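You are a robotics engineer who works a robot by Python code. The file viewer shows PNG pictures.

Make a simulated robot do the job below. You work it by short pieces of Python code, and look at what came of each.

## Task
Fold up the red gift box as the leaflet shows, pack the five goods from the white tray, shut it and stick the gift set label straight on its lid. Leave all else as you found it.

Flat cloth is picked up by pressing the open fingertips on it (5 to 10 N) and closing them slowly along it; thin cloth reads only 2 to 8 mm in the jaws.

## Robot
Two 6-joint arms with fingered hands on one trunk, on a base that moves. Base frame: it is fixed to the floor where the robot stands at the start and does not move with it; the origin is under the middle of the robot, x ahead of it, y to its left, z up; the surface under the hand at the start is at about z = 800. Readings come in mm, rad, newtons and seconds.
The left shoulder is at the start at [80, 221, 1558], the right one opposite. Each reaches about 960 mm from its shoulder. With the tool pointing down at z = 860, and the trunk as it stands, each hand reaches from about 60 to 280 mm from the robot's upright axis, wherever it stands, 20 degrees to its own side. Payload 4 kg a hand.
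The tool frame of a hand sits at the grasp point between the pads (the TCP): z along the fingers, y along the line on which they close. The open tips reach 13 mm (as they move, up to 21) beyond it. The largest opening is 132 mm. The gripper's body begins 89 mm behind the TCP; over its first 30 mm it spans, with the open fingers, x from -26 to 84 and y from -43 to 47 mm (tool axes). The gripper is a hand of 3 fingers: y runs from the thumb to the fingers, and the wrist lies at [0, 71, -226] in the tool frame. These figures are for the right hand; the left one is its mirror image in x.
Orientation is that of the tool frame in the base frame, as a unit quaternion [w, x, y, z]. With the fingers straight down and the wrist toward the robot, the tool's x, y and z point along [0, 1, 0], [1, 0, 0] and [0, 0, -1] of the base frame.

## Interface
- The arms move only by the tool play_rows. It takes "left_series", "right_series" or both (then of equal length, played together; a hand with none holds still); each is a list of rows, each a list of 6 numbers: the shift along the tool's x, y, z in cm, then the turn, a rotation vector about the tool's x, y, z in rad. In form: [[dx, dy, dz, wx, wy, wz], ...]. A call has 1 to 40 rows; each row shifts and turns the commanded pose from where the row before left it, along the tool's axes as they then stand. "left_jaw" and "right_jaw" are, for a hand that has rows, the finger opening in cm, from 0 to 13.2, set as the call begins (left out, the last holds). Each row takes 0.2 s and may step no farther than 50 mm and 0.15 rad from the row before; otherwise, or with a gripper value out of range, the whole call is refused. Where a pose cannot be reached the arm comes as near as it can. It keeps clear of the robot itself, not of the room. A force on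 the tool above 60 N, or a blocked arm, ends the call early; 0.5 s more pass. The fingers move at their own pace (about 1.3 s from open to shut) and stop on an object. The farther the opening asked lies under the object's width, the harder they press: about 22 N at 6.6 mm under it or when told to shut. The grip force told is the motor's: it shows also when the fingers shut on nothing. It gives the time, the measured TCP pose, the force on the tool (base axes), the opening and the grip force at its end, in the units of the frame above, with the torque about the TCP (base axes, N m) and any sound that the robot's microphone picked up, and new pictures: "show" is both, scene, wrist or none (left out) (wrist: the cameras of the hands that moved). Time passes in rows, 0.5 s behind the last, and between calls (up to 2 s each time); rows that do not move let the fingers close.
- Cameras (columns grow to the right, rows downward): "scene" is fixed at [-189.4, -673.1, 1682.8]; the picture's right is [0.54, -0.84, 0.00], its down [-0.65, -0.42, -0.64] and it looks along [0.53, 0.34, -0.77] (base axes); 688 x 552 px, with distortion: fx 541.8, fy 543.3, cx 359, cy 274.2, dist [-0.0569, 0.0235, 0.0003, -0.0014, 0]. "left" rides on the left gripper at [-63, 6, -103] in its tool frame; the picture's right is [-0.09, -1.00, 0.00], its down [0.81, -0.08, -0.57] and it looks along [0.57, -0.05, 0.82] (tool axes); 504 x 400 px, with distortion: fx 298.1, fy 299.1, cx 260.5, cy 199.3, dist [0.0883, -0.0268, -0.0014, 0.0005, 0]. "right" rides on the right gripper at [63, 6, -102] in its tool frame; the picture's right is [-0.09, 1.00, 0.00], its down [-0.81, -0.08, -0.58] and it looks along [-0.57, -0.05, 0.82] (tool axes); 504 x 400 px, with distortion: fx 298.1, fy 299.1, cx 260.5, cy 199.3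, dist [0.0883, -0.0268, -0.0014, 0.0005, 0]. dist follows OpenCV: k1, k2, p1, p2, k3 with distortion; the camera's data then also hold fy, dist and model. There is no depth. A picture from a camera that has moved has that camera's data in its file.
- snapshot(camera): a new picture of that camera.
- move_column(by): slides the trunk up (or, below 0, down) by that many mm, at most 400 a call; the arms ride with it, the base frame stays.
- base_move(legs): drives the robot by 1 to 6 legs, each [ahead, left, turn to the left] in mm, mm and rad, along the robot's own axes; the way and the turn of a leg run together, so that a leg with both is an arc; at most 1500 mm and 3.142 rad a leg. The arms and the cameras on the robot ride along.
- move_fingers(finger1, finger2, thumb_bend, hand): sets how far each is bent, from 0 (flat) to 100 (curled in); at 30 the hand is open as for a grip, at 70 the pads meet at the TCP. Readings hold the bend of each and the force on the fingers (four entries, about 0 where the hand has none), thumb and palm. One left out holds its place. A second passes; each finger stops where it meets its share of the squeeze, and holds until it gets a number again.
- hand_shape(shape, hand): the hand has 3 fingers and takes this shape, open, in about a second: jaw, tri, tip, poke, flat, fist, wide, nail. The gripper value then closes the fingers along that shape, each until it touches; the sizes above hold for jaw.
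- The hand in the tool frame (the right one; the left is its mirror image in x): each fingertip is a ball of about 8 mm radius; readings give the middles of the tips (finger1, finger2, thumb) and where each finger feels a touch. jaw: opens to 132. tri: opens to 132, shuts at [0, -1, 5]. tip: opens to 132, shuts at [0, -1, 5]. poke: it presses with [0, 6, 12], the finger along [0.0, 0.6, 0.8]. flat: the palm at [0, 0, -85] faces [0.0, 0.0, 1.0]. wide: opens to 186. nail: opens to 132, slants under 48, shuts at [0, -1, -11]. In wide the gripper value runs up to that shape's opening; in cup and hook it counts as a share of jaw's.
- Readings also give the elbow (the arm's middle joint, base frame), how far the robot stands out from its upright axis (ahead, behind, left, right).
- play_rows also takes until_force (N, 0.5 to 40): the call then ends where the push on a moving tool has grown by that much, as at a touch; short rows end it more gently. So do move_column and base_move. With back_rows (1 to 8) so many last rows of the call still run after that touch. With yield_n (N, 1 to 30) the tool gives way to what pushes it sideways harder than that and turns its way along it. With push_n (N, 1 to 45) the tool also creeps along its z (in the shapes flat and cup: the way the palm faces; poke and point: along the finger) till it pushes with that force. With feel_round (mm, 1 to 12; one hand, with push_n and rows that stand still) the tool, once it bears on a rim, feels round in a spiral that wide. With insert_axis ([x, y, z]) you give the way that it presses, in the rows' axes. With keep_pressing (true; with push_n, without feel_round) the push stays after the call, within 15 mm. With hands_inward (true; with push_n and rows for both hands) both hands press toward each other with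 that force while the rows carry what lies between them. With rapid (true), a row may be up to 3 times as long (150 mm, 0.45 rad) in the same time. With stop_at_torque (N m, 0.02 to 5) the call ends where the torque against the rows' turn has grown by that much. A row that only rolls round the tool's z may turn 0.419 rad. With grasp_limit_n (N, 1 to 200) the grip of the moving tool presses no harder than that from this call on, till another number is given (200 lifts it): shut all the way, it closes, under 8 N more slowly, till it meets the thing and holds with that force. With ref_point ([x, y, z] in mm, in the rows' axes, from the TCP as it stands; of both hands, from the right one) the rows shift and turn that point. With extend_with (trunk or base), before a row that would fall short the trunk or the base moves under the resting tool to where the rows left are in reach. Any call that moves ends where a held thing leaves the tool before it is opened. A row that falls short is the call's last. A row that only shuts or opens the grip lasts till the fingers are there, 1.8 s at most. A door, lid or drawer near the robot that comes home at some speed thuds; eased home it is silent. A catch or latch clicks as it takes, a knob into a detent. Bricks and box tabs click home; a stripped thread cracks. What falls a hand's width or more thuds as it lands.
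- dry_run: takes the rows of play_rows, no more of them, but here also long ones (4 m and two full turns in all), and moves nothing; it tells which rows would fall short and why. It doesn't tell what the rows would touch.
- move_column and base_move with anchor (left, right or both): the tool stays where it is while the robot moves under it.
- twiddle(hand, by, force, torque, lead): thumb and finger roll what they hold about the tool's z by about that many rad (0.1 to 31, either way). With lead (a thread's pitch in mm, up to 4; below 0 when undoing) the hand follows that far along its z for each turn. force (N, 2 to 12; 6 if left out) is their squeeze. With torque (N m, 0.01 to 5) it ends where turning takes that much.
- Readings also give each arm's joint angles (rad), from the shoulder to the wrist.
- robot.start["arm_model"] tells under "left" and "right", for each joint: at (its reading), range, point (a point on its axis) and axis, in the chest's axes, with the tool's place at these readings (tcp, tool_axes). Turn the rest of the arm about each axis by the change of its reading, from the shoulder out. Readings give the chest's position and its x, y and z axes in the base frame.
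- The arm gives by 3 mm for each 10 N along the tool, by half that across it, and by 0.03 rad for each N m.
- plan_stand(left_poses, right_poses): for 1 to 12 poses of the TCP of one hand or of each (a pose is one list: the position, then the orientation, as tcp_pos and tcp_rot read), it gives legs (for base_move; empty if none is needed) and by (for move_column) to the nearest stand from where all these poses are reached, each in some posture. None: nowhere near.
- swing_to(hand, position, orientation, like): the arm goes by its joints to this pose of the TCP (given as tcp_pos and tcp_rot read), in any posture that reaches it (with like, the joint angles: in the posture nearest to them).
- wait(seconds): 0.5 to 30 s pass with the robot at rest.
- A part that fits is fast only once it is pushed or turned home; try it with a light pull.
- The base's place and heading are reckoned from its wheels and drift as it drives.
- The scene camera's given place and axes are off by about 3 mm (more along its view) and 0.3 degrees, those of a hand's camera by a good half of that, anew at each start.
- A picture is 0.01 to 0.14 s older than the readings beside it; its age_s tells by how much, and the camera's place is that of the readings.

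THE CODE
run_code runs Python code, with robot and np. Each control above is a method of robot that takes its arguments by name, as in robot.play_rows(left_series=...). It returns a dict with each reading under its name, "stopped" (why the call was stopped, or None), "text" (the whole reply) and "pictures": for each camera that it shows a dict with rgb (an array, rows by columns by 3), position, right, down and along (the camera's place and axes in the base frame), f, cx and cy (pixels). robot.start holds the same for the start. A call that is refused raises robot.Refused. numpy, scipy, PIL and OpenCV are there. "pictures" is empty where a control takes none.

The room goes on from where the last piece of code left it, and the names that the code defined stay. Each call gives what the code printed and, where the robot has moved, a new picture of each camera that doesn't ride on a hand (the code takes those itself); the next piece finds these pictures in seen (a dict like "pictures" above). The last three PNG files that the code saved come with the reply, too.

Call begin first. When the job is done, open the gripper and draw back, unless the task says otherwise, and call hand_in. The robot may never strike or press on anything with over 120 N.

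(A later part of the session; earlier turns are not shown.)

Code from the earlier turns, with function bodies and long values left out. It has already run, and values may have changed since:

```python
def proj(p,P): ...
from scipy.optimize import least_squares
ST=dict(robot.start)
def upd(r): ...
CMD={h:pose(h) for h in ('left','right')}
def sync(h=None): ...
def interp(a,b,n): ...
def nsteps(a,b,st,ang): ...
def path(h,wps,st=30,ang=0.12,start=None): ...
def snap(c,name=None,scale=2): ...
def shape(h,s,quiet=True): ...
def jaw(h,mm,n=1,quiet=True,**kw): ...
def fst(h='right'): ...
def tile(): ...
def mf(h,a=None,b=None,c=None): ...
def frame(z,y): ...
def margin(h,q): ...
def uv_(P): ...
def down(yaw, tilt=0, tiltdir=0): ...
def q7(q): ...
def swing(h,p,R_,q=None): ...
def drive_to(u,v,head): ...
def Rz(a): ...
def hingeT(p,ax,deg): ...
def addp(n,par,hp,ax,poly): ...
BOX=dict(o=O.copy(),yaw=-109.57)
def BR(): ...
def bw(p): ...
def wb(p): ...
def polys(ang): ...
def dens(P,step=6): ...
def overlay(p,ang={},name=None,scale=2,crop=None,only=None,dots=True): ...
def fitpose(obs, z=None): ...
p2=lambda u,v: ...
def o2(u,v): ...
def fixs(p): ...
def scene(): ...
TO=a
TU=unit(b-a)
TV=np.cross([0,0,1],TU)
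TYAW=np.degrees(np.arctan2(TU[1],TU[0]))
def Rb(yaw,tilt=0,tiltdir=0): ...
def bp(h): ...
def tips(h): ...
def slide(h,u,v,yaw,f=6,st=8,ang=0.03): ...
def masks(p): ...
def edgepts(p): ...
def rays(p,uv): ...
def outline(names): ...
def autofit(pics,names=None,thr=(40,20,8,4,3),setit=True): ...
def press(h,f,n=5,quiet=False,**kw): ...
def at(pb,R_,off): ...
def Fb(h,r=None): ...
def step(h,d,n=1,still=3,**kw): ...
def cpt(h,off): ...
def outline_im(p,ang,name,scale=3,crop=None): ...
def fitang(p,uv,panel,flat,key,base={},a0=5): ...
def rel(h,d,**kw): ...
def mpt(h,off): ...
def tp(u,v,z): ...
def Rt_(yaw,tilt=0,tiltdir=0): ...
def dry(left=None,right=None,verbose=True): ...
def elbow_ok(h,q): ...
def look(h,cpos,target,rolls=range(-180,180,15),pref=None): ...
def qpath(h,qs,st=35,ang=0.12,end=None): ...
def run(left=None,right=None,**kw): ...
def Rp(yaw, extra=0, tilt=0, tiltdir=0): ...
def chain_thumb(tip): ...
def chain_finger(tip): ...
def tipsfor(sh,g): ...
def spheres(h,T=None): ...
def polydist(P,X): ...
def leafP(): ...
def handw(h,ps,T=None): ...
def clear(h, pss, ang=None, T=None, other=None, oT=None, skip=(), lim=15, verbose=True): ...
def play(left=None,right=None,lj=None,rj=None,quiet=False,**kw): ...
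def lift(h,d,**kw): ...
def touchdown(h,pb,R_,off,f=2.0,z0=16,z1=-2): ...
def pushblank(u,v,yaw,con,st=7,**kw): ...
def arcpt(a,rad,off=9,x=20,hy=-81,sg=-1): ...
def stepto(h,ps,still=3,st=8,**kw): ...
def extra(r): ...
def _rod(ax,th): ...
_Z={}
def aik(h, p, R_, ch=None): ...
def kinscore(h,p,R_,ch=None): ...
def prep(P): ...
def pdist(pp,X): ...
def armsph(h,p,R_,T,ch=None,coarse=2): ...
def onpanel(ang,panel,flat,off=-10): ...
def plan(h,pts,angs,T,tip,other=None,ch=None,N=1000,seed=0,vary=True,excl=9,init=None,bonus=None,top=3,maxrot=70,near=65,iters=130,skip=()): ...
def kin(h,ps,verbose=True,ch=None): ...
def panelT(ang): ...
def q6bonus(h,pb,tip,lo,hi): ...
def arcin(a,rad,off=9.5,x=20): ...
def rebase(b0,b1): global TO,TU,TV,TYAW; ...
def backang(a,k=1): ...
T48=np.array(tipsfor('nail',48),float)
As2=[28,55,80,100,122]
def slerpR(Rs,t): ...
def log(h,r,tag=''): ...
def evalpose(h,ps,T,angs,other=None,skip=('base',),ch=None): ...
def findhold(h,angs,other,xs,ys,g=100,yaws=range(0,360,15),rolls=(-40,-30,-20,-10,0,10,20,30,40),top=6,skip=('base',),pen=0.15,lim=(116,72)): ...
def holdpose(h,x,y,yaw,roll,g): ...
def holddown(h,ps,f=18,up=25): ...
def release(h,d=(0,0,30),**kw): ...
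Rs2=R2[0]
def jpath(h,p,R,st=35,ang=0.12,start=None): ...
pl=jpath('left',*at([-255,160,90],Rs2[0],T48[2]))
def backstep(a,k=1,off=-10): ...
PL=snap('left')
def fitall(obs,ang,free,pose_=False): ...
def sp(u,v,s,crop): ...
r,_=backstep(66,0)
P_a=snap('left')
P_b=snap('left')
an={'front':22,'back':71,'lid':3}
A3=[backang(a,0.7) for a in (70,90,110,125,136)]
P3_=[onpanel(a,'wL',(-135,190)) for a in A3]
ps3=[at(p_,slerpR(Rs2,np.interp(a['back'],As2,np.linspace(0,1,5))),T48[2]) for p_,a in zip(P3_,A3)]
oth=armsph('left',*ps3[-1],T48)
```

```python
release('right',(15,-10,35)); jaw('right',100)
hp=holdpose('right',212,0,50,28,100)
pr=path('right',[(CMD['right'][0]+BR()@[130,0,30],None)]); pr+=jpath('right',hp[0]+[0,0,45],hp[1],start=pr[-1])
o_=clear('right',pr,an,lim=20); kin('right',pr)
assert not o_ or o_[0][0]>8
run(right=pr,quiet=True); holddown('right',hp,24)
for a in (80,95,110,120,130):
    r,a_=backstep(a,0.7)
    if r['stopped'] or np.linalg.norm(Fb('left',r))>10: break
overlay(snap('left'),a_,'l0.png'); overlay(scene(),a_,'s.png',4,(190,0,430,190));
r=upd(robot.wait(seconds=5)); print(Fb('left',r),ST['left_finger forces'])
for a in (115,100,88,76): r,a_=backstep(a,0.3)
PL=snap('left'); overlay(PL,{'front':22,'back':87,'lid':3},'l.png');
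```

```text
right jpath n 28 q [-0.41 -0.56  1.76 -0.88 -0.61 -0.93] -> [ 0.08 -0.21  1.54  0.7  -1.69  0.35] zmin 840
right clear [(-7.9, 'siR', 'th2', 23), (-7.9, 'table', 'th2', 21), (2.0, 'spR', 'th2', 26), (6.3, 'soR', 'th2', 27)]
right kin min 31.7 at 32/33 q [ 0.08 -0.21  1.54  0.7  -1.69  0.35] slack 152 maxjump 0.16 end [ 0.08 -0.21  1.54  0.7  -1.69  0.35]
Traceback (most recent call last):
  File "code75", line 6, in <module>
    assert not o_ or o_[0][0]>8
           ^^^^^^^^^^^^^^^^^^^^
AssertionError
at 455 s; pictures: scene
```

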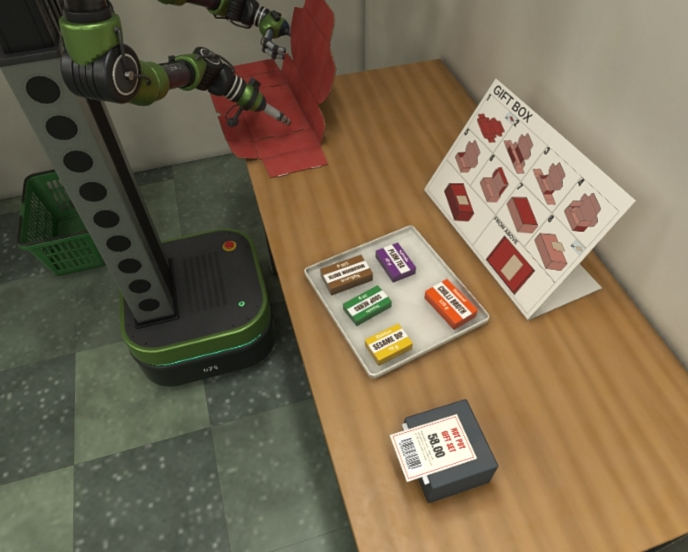

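```python
def fastclear(h,ps,ang,T=None,other='cmd',oT=None,skip=(),extra_obs=None):
    c,r,n=spheres(h,T); c=c[::2]; r=r[::2]; PP=[prep(P) for k,P in polys(ang).items() if k not in skip] if ang is not None else []; LP=prep(leafP())
    oh='left' if h=='right' else 'right'; oth=armsph(oh,*CMD[oh],oT) if other=='cmd' else other; out=[]
    for p,R_ in ps:
        X,r_=armsph(h,p,R_,T); Xb=wb(X); u=(X-TO)@TU; v=(X-TO)@TV; z=X[:,2]-800
        d=[(np.where((u>0)&(v>0),z,np.sqrt(np.maximum(-u,0)**2+np.maximum(-v,0)**2+np.maximum(z,0)**2))-r_).min(),(pdist(LP,X)-r_-25).min(),min([(pdist(pp,Xb)-r_).min() for pp in PP]+[999]),(np.linalg.norm(X[:,None]-oth[0],axis=2)-oth[1]-r_[:,None]).min()-10]
        tray=(u>640)&(v>-20)&(v<340); d.append((z[tray]-r_[tray]-np.where(u[tray]>1050,90,45)).min() if tray.any() else 999)
        out.append(d)
    return np.array(out)
def travel(h,tgt,ang,T=None,need=15,do=True,**kw):
    base=jpath(h,*tgt,st=28,ang=0.11); n=len(base); s=1 if h=='right' else -1; best=None
    ends=fastclear(h,[CMD[h],tgt],ang,T).min(1); t=np.arange(1,n+1)/n
    a0=CMD[h]; lin=[(a0[0]+(tgt[0]-a0[0])*t[i],base[i][1]) for i in range(n)]
    for bump in ([0,0,0],[0,0,30],[0,0,60],[s*60,0,40],[0,0,100],[0,-60,60],[s*80,-40,80],[s*130,-40,60],[0,-60,130],[s*120,-60,130]):
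        for src in (lin,base):
            ps=[(p+BR()@np.array(bump,float)*np.sin(np.pi*t[i])**0.7,R_) if i<n-1 else (p,R_) for i,(p,R_) in enumerate(src)]
            k=kin(h,[a0]+ps,False); k0=min(kin(h,[a0],False),kin(h,[tgt],False),8)-1
            if k<k0: continue
            d=fastclear(h,ps,ang,T).min(1); req=np.minimum(need,np.minimum(ends[0]+t*n*3,ends[1]+(1-t)*n*3)-3); m=(d-req).min()
            if best is None or m>best[0]: best=(m,ps,bump,d.min())
            if m>=0: break
        if best and best[0]>=0: break
    if best is None or best[0]<-3: raise Exception('no clear travel %s ends %s'%(best and (best[0],best[2]),ends))
    ps=[]; a=a0
    for b in best[1]: ps+=interp(a,b,nsteps(a,b,38,0.135)); a=b
    print(h,'travel bump',best[2],'minclear %.0f'%best[3],'rows',len(ps))
    if do: return run(**{h:ps},quiet=True,**kw)
    return ps
travel('right',(hp[0]+[0,0,40],hp[1]),an); holddown('right',hp,24)
for a in (80,95,110,120,130):
    r,a_=backstep(a,0.7)
    if r['stopped'] or np.linalg.norm(Fb('left',r))>10: break
overlay(snap('left'),a_,'l0.png'); overlay(scene(),a_,'s.png',4,(190,0,430,190));
r=upd(robot.wait(seconds=5)); print(Fb('left',r),ST['left_finger forces'])
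for a in (115,100,88,76): r,a_=backstep(a,0.3)
PL=snap('left'); overlay(PL,{'front':22,'back':87,'lid':3},'l.png');
```

```text
right jpath n 29 q [-0.99 -0.32  1.52 -0.97 -1.05 -0.49] -> [ 0.08 -0.21  1.52  0.7  -1.68  0.34] zmin 818
right travel bump [0, 0, 0] minclear 15 rows 29
right holds [-2.41 -3.18 25.4 ] [0.1, 16.7, 0.0, 0.1, 7.6, 0.0] [[237.1, 55.2, 20.4], [254.9, 42.1, 11.0], [167.4, -39.7, 11.5]] None
80 tip [-135.6  103.3  105.1] F [ 0.01  0.28 -0.31] ff [0.0, 0.1, 0.5, 0.0] oF [-1.26 -1.91 24.65] [] 
95 tip [-136.4   76.4  108.2] F [ 0.14  0.87 -0.23] ff [0.1, 0.0, 1.1, 0.1] oF [-1.81 -2.59 24.1 ] [] 
110 tip [-137.5   48.1  102.9] F [-0.17  1.84 -0.4 ] ff [0.0, 0.1, 1.5, 0.0] oF [-1.68 -2.12 24.16] [] 
120 tip [-137.9   30.9   95.9] F [0.04 2.02 0.07] ff [0.0, 0.0, 1.6, 0.0] oF [-2.66 -3.01 23.45] [] 
130 tip [-136.3   14.8   85.1] F [-0.37  2.17  0.49] ff [0.0, 0.1, 2.1, 0.1] oF [-1.38 -1.87 23.81] [] 
[-0.4   1.64  0.63] [0.1, 0.0, 0.1, 0.0, 1.3, 0.0]
115 tip [-136.1   42.2  100.2] F [0.03 0.4  0.46] ff [0.1, 0.0, 0.3, 0.1] oF [-0.41 -0.07 23.34] [] 
100 tip [-136.5   70.9  105. ] F [-0.21  0.65 -0.27] ff [0.1, 0.0, 0.1, 0.0] oF [-0.17 -0.59 23.12] [] 
88 tip [-134.2   93.2  107.3] F [-0.21  0.24  0.03] ff [0.1, 0.1, 0.0, 0.0] oF [ 0.07 -0.16 23.33] [] 
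76 tip [-136.8  114.   102.1] F [-0.21 -0.09 -0.11] ff [0.1, 0.1, 0.0, 0.1] oF [ 0.4  -0.49 23.76] []
at 485 s; pictures: scene, l0.png, s.png, l.png
```

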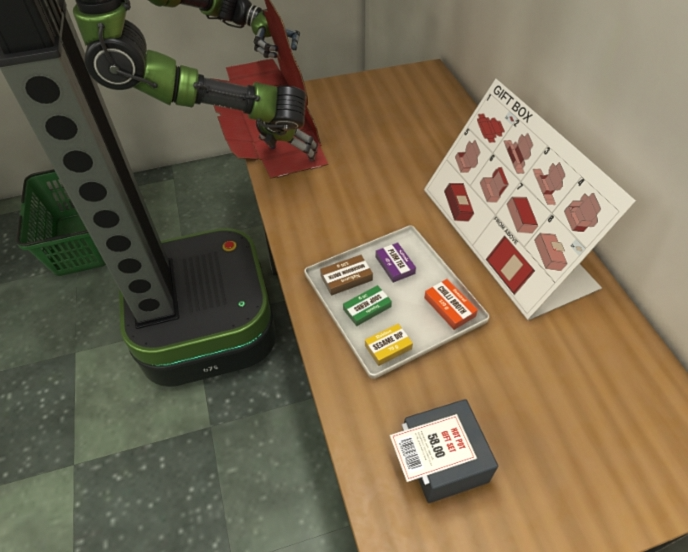

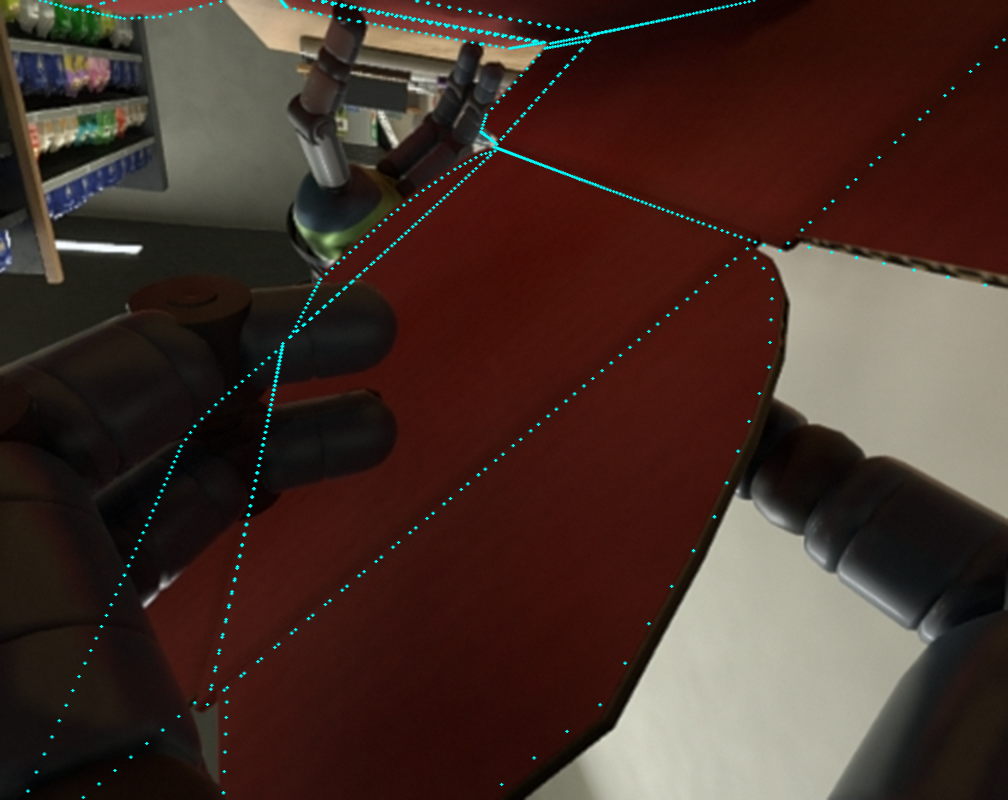

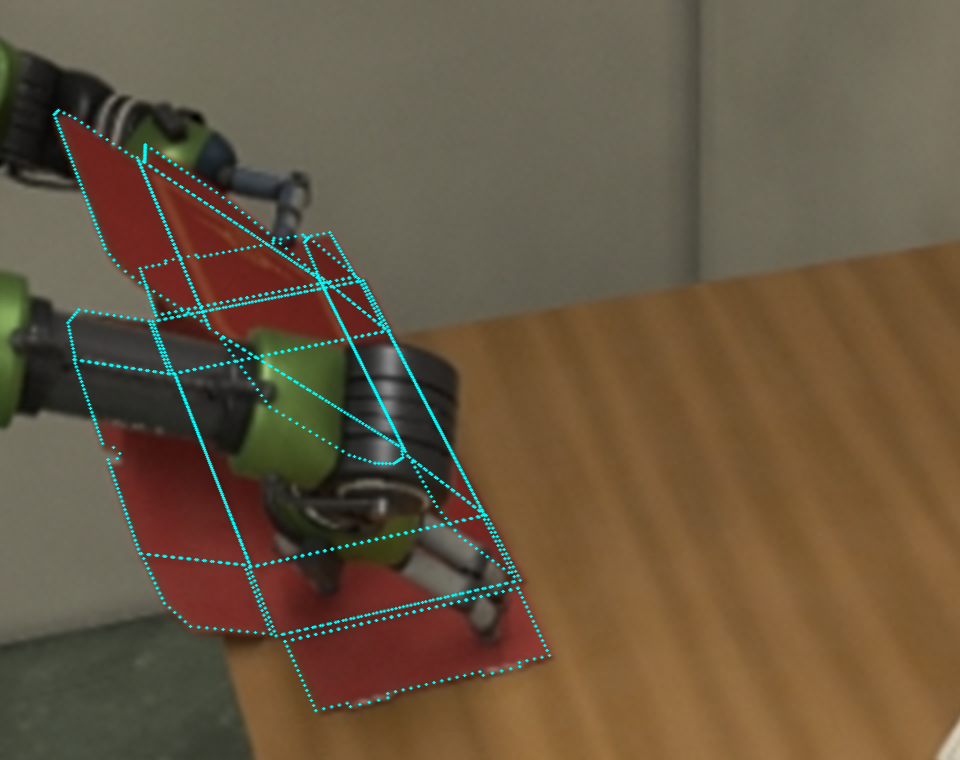

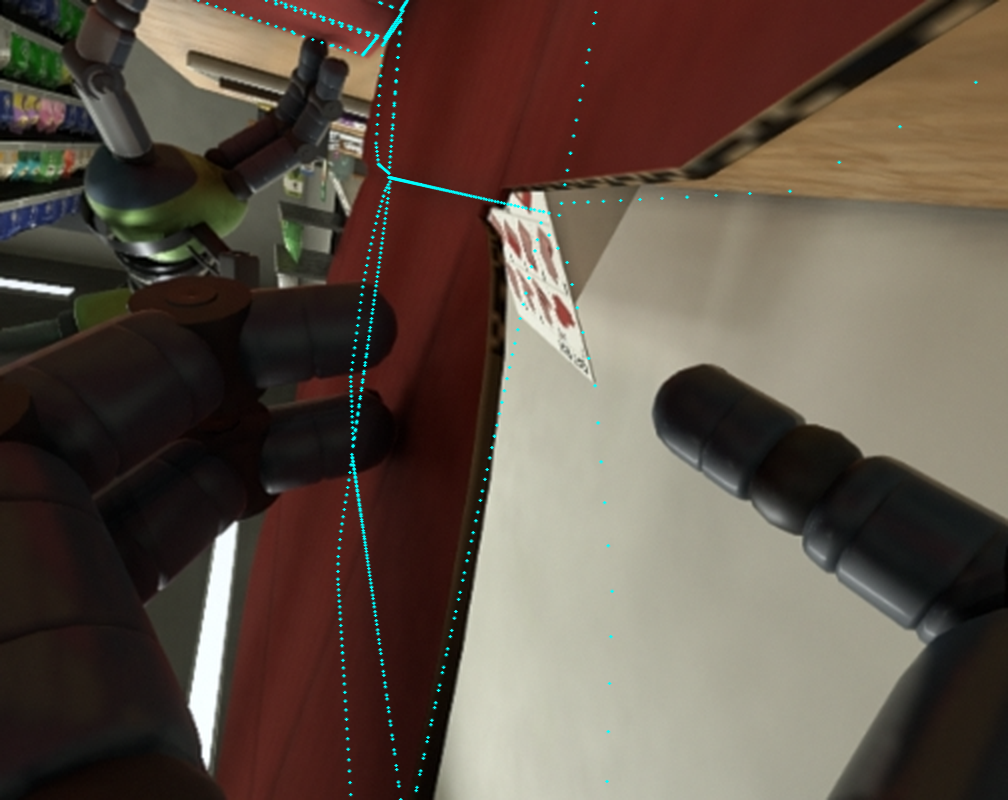

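```python
r,a_=backstep(88,0.3); upd(robot.wait(seconds=1))
PL=snap('left'); Sx=scene(); an={'front':22,'back':97,'lid':3}
overlay(PL,an,'l.png'); overlay(Sx,an,'s.png',4,(190,0,430,190));
```

```text
88 tip [-136.6   91.1  106.2] F [-0.08 -0.16 -0.07] ff [0.1, 0.0, 0.0, 0.1] oF [-0.19 -0.44 23.13] []
at 487 s; pictures: scene, l.png, s.png
```

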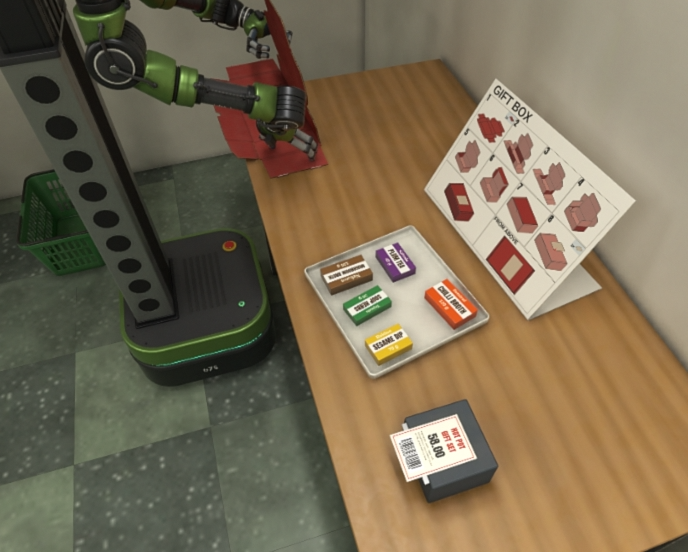

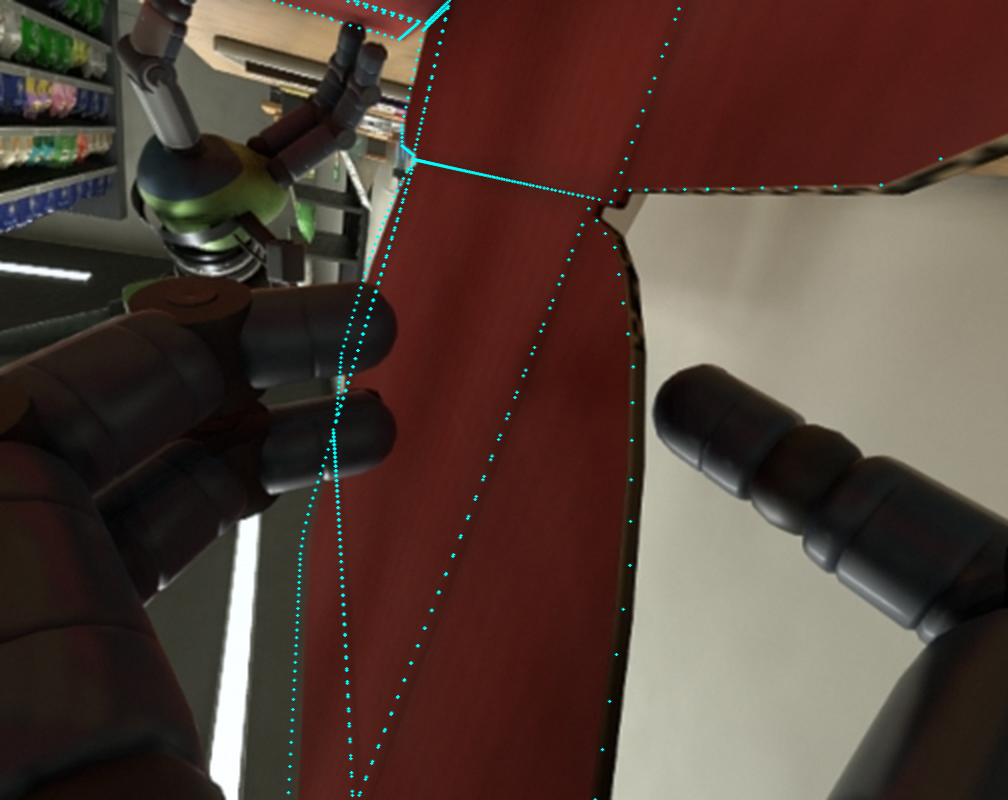

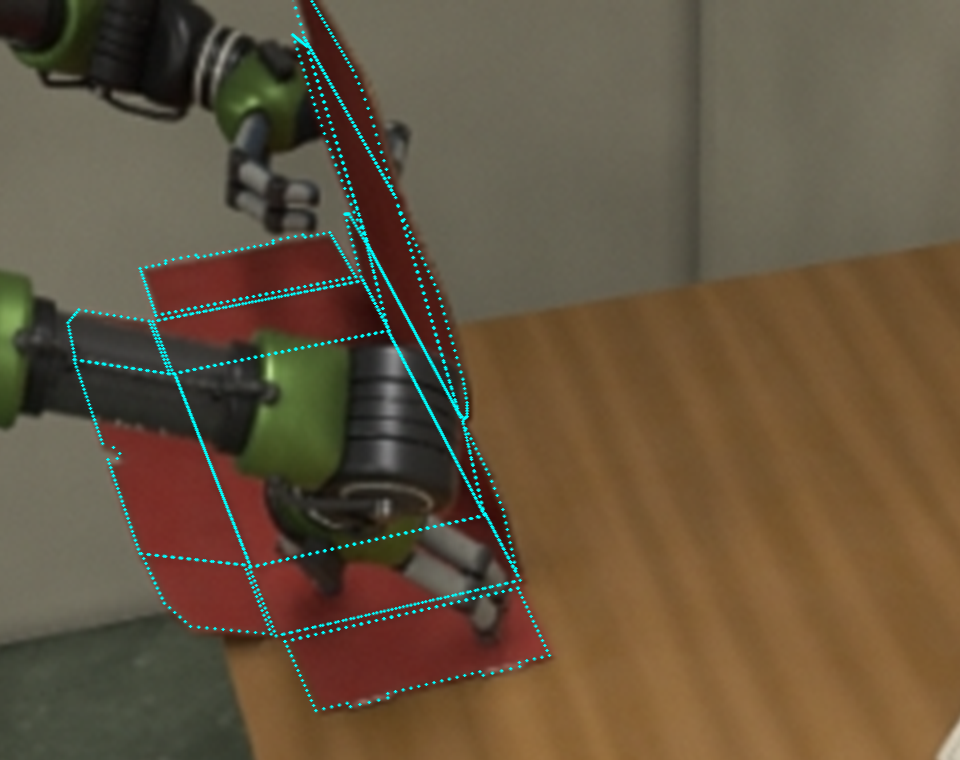

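```python
for a in (72,62,54): r,a_=backstep(a,0.3)
upd(robot.wait(seconds=2))
for a in (66,78): r,a_=backstep(a,0.3)
PL=snap('left'); Sx=scene(); an={'front':22,'back':88,'lid':1}
overlay(PL,an,'l.png'); overlay(Sx,an,'s.png',4,(190,0,430,190));
```

```text
72 tip [-136.4  122.3  100.5] F [-0.05 -0.06  0.28] ff [0.0, 0.2, 0.0, 0.0] oF [-1.000e-02 -7.800e-01  2.343e+01] [] 
62 tip [-136.   140.8   91.6] F [ 0.42 -0.5  -0.19] ff [0.0, 0.4, 0.0, 0.1] oF [ 0.2  -0.9  23.18] [] 
54 tip [-137.1  151.5   83.9] F [-0.31 -0.41  0.47] ff [0.1, 0.7, 0.0, 0.0] oF [ 0.04 -0.68 23.42] [] 
66 tip [-136.4  133.5   94.3] F [-0.38  0.19  0.08] ff [0.0, 0.0, 0.0, 0.0] oF [-1.000e-02 -9.500e-01  2.287e+01] [] 
78 tip [-136.6  111.9  104.3] F [-0.09 -0.27  0.23] ff [0.0, 0.0, 0.0, 0.0] oF [-0.47 -0.12 23.04] []
at 496 s; pictures: scene, l.png, s.png
```

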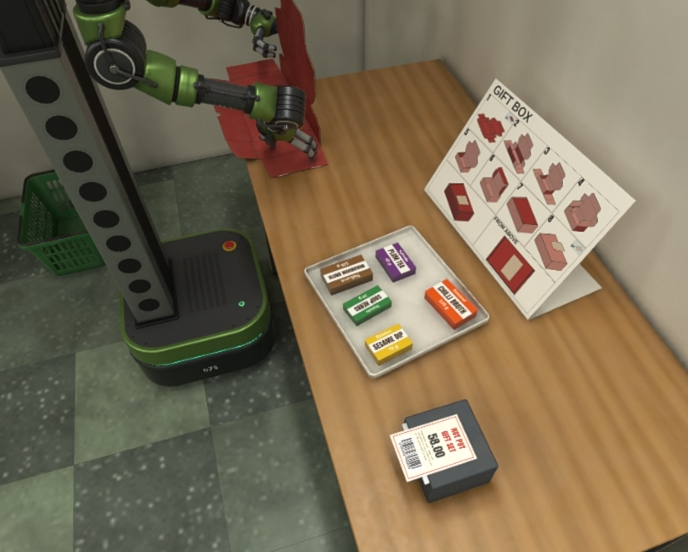

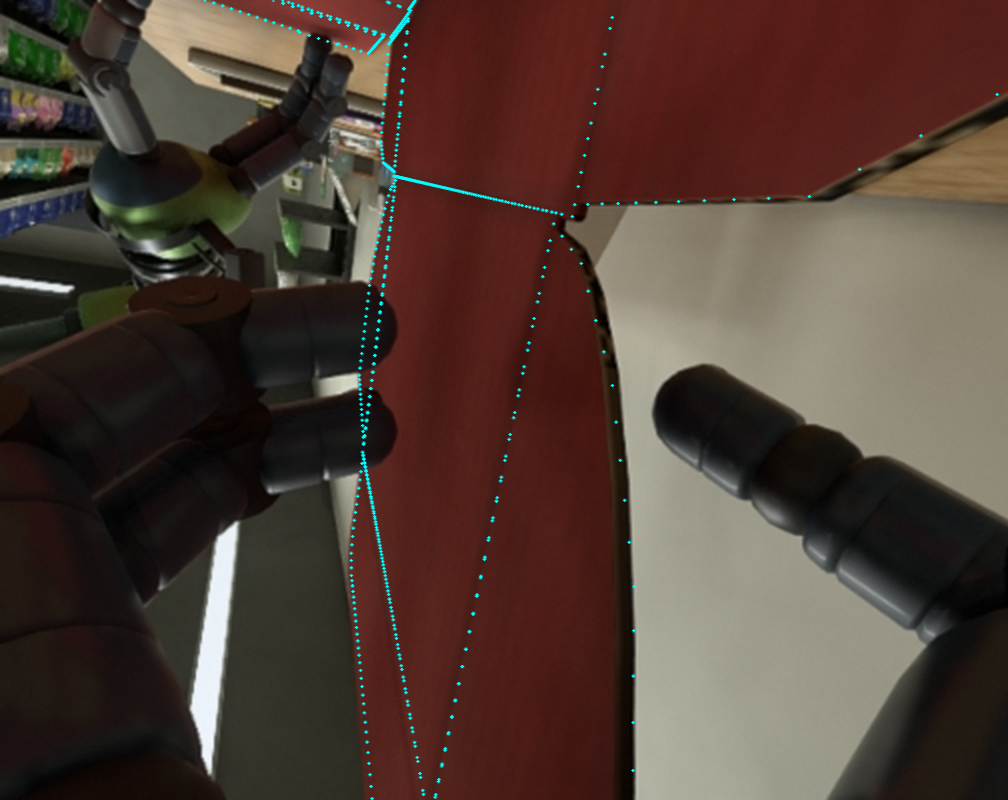

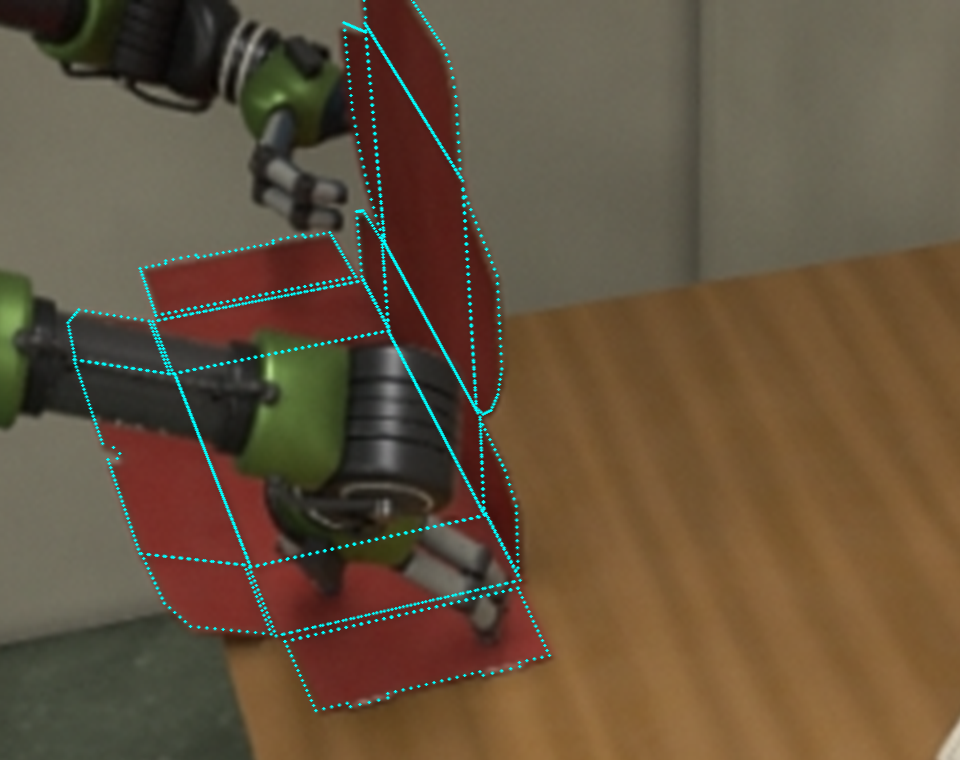

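```python
ANG={'front':22,'back':88,'lid':1}
def A(**k): 
    a=dict(ANG); a.update(k); return a
lift('left',[-100,-10,20])
Af=[A(front=a) for a in (18,45,70,100,128)]
Pf=[onpanel(a,'front',(-55,-143),-10.5) for a in Af]; print(np.round(Pf))
o_=findhold('right',[Af[-1],Af[0]],None,(50,),(20,),g=80,yaws=list(range(0,360,15)),rolls=(-20,-10,0,10,20),pen=0.2,top=8)
```

```text
[[ -55. -143.    9.]
 [ -55. -132.   36.]
 [ -55. -112.   55.]
 [ -55.  -81.   63.]
 [ -55.  -51.   55.]]
23.0 (50, 20, 180, -10, {'kin': 39, 'box': 31, 'table': 29, 'leaf': 393})
22.4 (50, 20, 165, -10, {'kin': 31, 'box': 24, 'table': 29, 'leaf': 404})
20.7 (50, 20, 195, 0, {'kin': 39, 'box': 21, 'table': 29, 'leaf': 384})
16.7 (50, 20, 180, -20, {'kin': 45, 'box': 21, 'table': 29, 'leaf': 396})
16.6 (50, 20, 195, -10, {'kin': 51, 'box': 19, 'table': 29, 'leaf': 385})
14.8 (50, 20, 210, 0, {'kin': 49, 'box': 15, 'table': 29, 'leaf': 383})
13.7 (50, 20, 165, -20, {'kin': 34, 'box': 18, 'table': 29, 'leaf': 404})
12.6 (50, 20, 15, 20, {'kin': 69, 'box': 17, 'table': 29, 'leaf': 386})
at 497 s; pictures: scene
```

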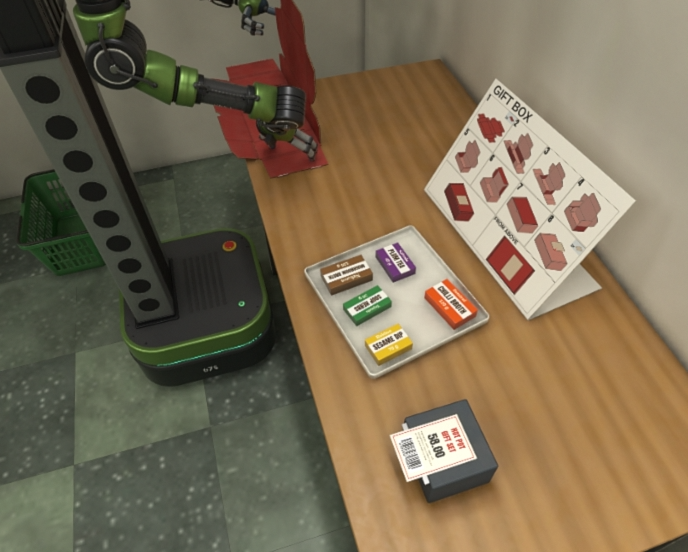

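```python
hp=holdpose('right',45,15,15,20,80); T80j=tipsfor('jaw',80)
clear('right',hp,Af[-1],T80j,lim=25,skip=('base',))
oth=armsph('right',*hp,T80j); RES={}
for nm,T in (('wide',tipsfor('wide',186)),('nail',tipsfor('nail',48)),('jaw',tipsfor('jaw',132))):
    print(nm); RES[nm]=plan('left',Pf,Af,T,T[2],oth,N=700,top=3,iters=120,maxrot=70)
```

```text
right clear [(2.2, 'table', 'th2', 0), (2.4, 'table', 'f3', 0), (12.5, 'front', 'th1', 0), (12.6, 'front', 'thk', 0), (14.8, 'front', 'th2', 0), (21.6, 'lid', 'cam', 0), (22.1, 'table', 'f2', 0), (23.0, 'soR', 'f3', 0)]
wide
score 17.1 {'kin': 14.8, 'table': 62.5, 'leaf': 583.6, 'box': 16.4, 'other': 41.4} z [0.73 0.61 0.31] [0.85 0.38 0.38] y [-0.36 -0.04  0.93] [-0.31 -0.24  0.92] thumb [ 0.81  0.54 -0.23] [ 0.88  0.44 -0.17]
score 13.8 {'kin': 11.4, 'table': 48.1, 'leaf': 583.4, 'box': 11.5, 'other': 41.0} z [ 0.99 -0.11 -0.06] [ 0.97 -0.2  -0.14] y [-0.09 -0.94  0.32] [-0.18 -0.97  0.13] thumb [ 0.89  0.4  -0.22] [ 0.92  0.35 -0.19]
score 11.4 {'kin': 9.1, 'table': 69.9, 'leaf': 582.6, 'box': 9.5, 'other': 40.0} z [ 0.83 -0.   -0.56] [ 0.72 -0.17 -0.67] y [-0.25 -0.89 -0.37] [-0.45 -0.86 -0.26] thumb [ 0.84  0.47 -0.28] [ 0.85  0.31 -0.43]
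nail
score 28.8 {'kin': 41.8, 'table': 60.5, 'leaf': 561.6, 'box': 42.3, 'other': 38.4} z [ 0.13  0.87 -0.47] [ 0.17  0.82 -0.55] y [-0.25  0.49  0.83] [-0.23  0.58  0.78] thumb [-0.06  0.98  0.16] [-0.02  1.    0.07]
score 28.8 {'kin': 30.9, 'table': 54.6, 'leaf': 572.1, 'box': 38.7, 'other': 38.1} z [ 0.25  0.86 -0.46] [ 0.25  0.86 -0.46] y [-0.37  0.52  0.77] [-0.37  0.52  0.77] thumb [-0.05  0.99  0.14] [-0.05  0.99  0.14]
score 28.3 {'kin': 44.3, 'table': 52.4, 'leaf': 568.0, 'box': 34.6, 'other': 36.4} z [-0.1   0.77 -0.63] [ 0.11  0.83 -0.55] y [-0.47  0.52  0.71] [-0.34  0.56  0.76] thumb [-0.38  0.93 -0.03] [-0.13  0.99  0.06]
jaw
score 24.6 {'kin': 21.9, 'table': 44.1, 'leaf': 583.5, 'box': 21.9, 'other': 41.9} z [0.7  0.71 0.08] [0.7  0.62 0.35] y [-0.3   0.18  0.94] [-0.52  0.11  0.85] thumb [ 0.75  0.63 -0.18] [0.82 0.57 0.1 ]
score 17.4 {'kin': 28.0, 'table': 73.8, 'leaf': 539.0, 'box': 15.7, 'other': 31.2} z [-0.8   0.6   0.02] [-0.61  0.61 -0.51] y [-0.03 -0.07  1.  ] [-0.68 -0.08  0.73] thumb [-0.76  0.6  -0.26] [-0.39  0.61 -0.69]
score 13.6 {'kin': 11.1, 'table': 64.5, 'leaf': 583.5, 'box': 13.6, 'other': 41.5} z [ 0.43  0.86 -0.27] [ 0.59  0.78 -0.2 ] y [-0.8   0.5   0.33] [-0.73  0.63  0.27] thumb [ 0.63  0.69 -0.35] [ 0.77  0.57 -0.27]
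at 497 s; pictures: none, as the robot has not moved
```

```python
release('right',(0,0,35)); jaw('right',80)
travel('right',(hp[0]+[0,0,35],hp[1]),ANG); holddown('right',hp,20)
Rf=RES['nail'][1][0]
travel('left',at([-55,-185,20],Rf,T48[2]),ANG)
def fold(h,key,panel,flat,R_,tip,angs,off=-10.5,base=None,lim=12,st=8):
    for a in angs:
        an=dict(base or ANG); an[key]=a; Rr=R_(a) if callable(R_) else R_
        r=stepto(h,at(onpanel(an,panel,flat,off),Rr,tip),st=st); log(h,r,a)
        if r['stopped'] or np.linalg.norm(Fb(h,r))>lim: print('ABORT'); return None
    return an
an=fold('left','front','front',(-55,-143),Rf,T48[2],(14,30,45,60,75,90,105,120))
overlay(snap('left'),an,'l0.png')
upd(robot.wait(seconds=5))
fold('left','front','front',(-55,-143),Rf,T48[2],(108,96,84,72))
overlay(snap('left'),A(front=88),'l.png'); overlay(scene(),A(front=88),'s.png',4,(190,0,430,190));
```

```text
right jpath n 10 q [ 0.09 -0.19  1.49  0.7  -1.7   0.33] -> [-0.63 -0.13  1.47  0.66 -0.92  1.47] zmin 843
right travel bump [0, 0, 0] minclear 22 rows 10
right holds [ 5.68 -3.7  20.1 ] [0.0, 7.6, 0.0, 0.1, 13.3, 0.1] [[84.4, 42.7, 18.3], [89.8, 20.1, 11.7], [-5.4, 7.7, 12.4]] None
left jpath n 94 q [ 0.89  0.03  1.08  1.36 -1.29  2.65] -> [-3.01 -0.69  1.58 -0.49 -1.25 -2.92] zmin 755
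Traceback (most recent call last):
  File "code81", line 5, in <module>
    travel('left',at([-55,-185,20],Rf,T48[2]),ANG)
    ~~~~~~^^^^^^^^^^^^^^^^^^^^^^^^^^^^^^^^^^^^^^^^
  File "code76", line 24, in travel
    if best is None or best[0]<-3: raise Exception('no clear travel %s ends %s'%(best and (best[0],best[2]),ends))
                                   ^^^^^^^^^^^^^^^^^^^^^^^^^^^^^^^^^^^^^^^^^^^^^^^^^^^^^^^^^^^^^^^^^^^^^^^^^^^^^^^
Exception: no clear travel (np.float64(-38.910751085971256), [0, -60, 130]) ends [45.35635606 28.19001347]
at 507 s; pictures: scene
```

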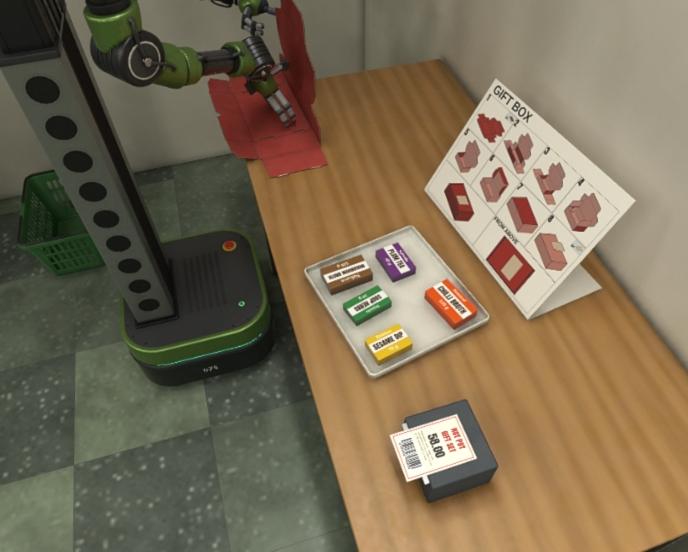

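```python
_ks=kinscore
def kinscore(h,p,R_,ch=None):
    s,q,el=_ks(h,p,R_,ch); w=aik(h,p,R_,ch)[3]; d=w-_Z[h]['P'][1]
    return np.minimum(s,(np.hypot(d[:,0],d[:,1])-60)*0.7),q,el
oth=armsph('right',*CMD['right'],None)
Af2=[A(front=22)]+Af; Pf2=[np.array([-55,-175,10.])]+Pf
RES['nail']=plan('left',Pf2,Af2,T48,T48[2],oth,N=900,top=4,iters=120,vary=False)
```

```text
score 22.4 {'kin': 19.7, 'table': 37.4, 'leaf': 542.9, 'box': 20.8, 'other': 19.6} z [ 0.4   0.5  -0.77] [ 0.4   0.5  -0.77] y [-0.08  0.85  0.52] [-0.08  0.85  0.52] thumb [ 0.26  0.93 -0.26] [ 0.26  0.93 -0.26]
score 20.7 {'kin': 19.7, 'table': 28.6, 'leaf': 577.9, 'box': 17.8, 'other': 36.9} z [0.77 0.62 0.16] [0.77 0.62 0.16] y [-0.39  0.25  0.89] [-0.39  0.25  0.89] thumb [0.35 0.64 0.69] [0.35 0.64 0.69]
score 19.8 {'kin': 17.3, 'table': 57.5, 'leaf': 551.9, 'box': 30.5, 'other': 16.9} z [-0.06  0.83 -0.55] [-0.06  0.83 -0.55] y [-0.19  0.53  0.82] [-0.19  0.53  0.82] thumb [-0.17  0.98  0.1 ] [-0.17  0.98  0.1 ]
score 15.0 {'kin': 13.8, 'table': 26.7, 'leaf': 545.6, 'box': 12.7, 'other': 21.9} z [ 0.85  0.28 -0.45] [ 0.85  0.28 -0.45] y [-0.06  0.89  0.44] [-0.06  0.89  0.44] thumb [ 0.62  0.78 -0.07] [ 0.62  0.78 -0.07]
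at 507 s; pictures: none, as the robot has not moved
```

```python
Rf=RES['nail'][0][0]
ps=jpath('left',*at([-190,-130,100],Rf,T48[2])); print(fastclear('left',ps,ANG).min(0).round()); kin('left',ps)
travel('left',at([-190,-130,100],Rf,T48[2]),ANG)
pl=path('left',[at([-70,-178,45],Rf,T48[2]),at([-55,-175,10],Rf,T48[2])],st=20); print(fastclear('left',pl,ANG).min(0).round()); run(left=pl,quiet=True)
def fold(h,key,panel,flat,R_,tip,angs,off=-10.5,base=None,lim=12,st=8):
    for a in angs:
        an=dict(base or ANG); an[key]=a; Rr=R_(a) if callable(R_) else R_
        r=stepto(h,at(onpanel(an,panel,flat,off),Rr,tip),st=st); log(h,r,a)
        if r['stopped'] or np.linalg.norm(Fb(h,r))>lim: raise Exception('fold aborted')
    return an
an=fold('left','front','front',(-55,-143),Rf,T48[2],(14,30,45,60,75,90,105,120))
overlay(snap('left'),an,'l0.png')
upd(robot.wait(seconds=5))
fold('left','front','front',(-55,-143),Rf,T48[2],(108,96,84,72))
overlay(snap('left'),A(front=88),'l.png'); overlay(scene(),A(front=88),'s.png',4,(190,0,430,190));
```

```text
left jpath n 37 q [ 0.89  0.03  1.08  1.36 -1.29  2.65] -> [ 0.85 -0.49  1.91  0.13 -1.8  -0.97] zmin 827
[105. 681.  21. 165. 999.]
left kin min -47.7 at 36/37 q [ 0.85 -0.49  1.91  0.13 -1.8  -0.97] slack 71 maxjump 0.10 end [ 0.85 -0.49  1.91  0.13 -1.8  -0.97]
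left jpath n 41 q [ 0.89  0.03  1.08  1.36 -1.29  2.65] -> [ 0.85 -0.49  1.91  0.13 -1.8  -0.97] zmin 827
left travel bump [0, 0, 0] minclear 21 rows 41
Traceback (most recent call last):
  File "code83", line 4, in <module>
    travel('left',at([-190,-130,100],Rf,T48[2]),ANG)
    ~~~~~~^^^^^^^^^^^^^^^^^^^^^^^^^^^^^^^^^^^^^^^^^^
  File "code76", line 28, in travel
    if do: return run(**{h:ps},quiet=True,**kw)
                  ~~~^^^^^^^^^^^^^^^^^^^^^^^^^^
  File "code40", line 16, in run
    if 'fall short' in r['text']: raise Exception(r['text'])
                                  ^^^^^^^^^^^^^^^^^^^^^^^^^^
Exception: left hand would fall short: row 19, 20, 21 (row 19: the arm would meet the robot's body; short by 6.0 mm and 0.052 rad; no clear posture reaches the last pose from here; it does with the base 100.0 mm ahead and 0.0 to the left; it does with the tool turned by [0.175, 0.175, -0.105] rad about the base axes; with extend_with the robot looks for a place from which the rows are in reach)
left fingertips at the last pose, as now bent (base frame): [[820.0, 466.0, 938.0], [836.0, 481.0, 929.0], [780.0, 502.0, 900.0]]
at 507 s; pictures: scene
```

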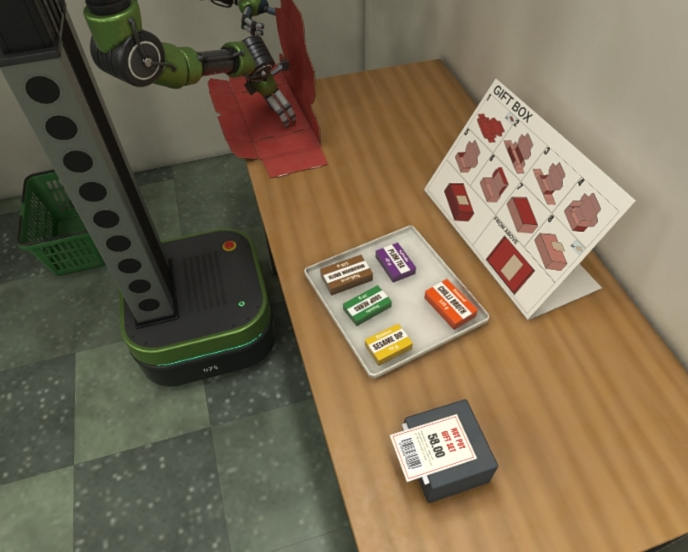

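```python
def fold(h,key,panel,flat,R_,tip,angs,off=-10.5,base=None,lim=12,st=8):
    for a in angs:
        an=dict(base or ANG); an[key]=a; Rr=R_(a) if callable(R_) else R_
        r=stepto(h,at(onpanel(an,panel,flat,off),Rr,tip),st=st); log(h,r,a)
        if r['stopped'] or np.linalg.norm(Fb(h,r))>lim: raise Exception('fold aborted')
    return an
for w in ([-150,-60,90],[-120,-90,80],[-90,-130,70],[-55,-175,50],[-55,-175,10]):
    print(w); kin('left',[at(w,Rf,T48[2])]); print(fastclear('left',[at(w,Rf,T48[2])],ANG).round())
```

```text
[-150, -60, 90]
left kin min -2.8 at 0/1 q [ 0.49 -0.4   1.82  0.26 -1.73 -0.62] slack 219 maxjump 0.00 end [ 0.49 -0.4   1.82  0.26 -1.73 -0.62]
[[ 86. 638.  66. 116. 999.]]
[-120, -90, 80]
left kin min -16.4 at 0/1 q [ 0.41 -0.49  1.84  0.28 -1.65 -0.56] slack 227 maxjump 0.00 end [ 0.41 -0.49  1.84  0.28 -1.65 -0.56]
[[ 73. 622.  58.  90. 999.]]
[-90, -130, 70]
left kin min -14.6 at 0/1 q [ 0.31 -0.6   1.87  0.31 -1.54 -0.5 ] slack 233 maxjump 0.00 end [ 0.31 -0.6   1.87  0.31 -1.54 -0.5 ]
[[ 69. 615.  38.  75. 999.]]
[-55, -175, 50]
left kin min 19.7 at 0/1 q [ 0.06 -0.69  1.84  0.37 -1.35 -0.31] slack 225 maxjump 0.00 end [ 0.06 -0.69  1.84  0.37 -1.35 -0.31]
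[[ 74. 608.  26.  71. 999.]]
[-55, -175, 10]
left kin min 19.7 at 0/1 q [ 0.06 -0.63  1.68  0.38 -1.25 -0.35] slack 185 maxjump 0.00 end [ 0.06 -0.63  1.68  0.38 -1.25 -0.35]
[[ 35. 602.  14.  74. 999.]]
at 507 s; pictures: none, as the robot has not moved
```

```python
release('right',(0,0,40))
travel('right',(bw([70,-10,170]),Rb(10,12,90)),ANG)
PR0=snap('right'); overlay(PR0,ANG,'r0.png'); b0=dict(BOX)
r=upd(robot.base_move(legs=[[-80,0,0]])); sync(); print(ST['robot x, y, heading'],r['stopped'])
rel('right',[0,78,0],quiet=True)
PR=snap('right'); overlay(PR,ANG,'r.png');
```

```text
right jpath n 5 q [-0.64 -0.14  1.51  0.66 -0.94  1.49] -> [-0.59 -0.22  1.94  0.57 -1.31  1.82] zmin 883
right travel bump [0, 0, 0] minclear 25 rows 5
[375.1, 476.8, -0.669] None
at 512 s; pictures: scene, r0.png, r.png
```

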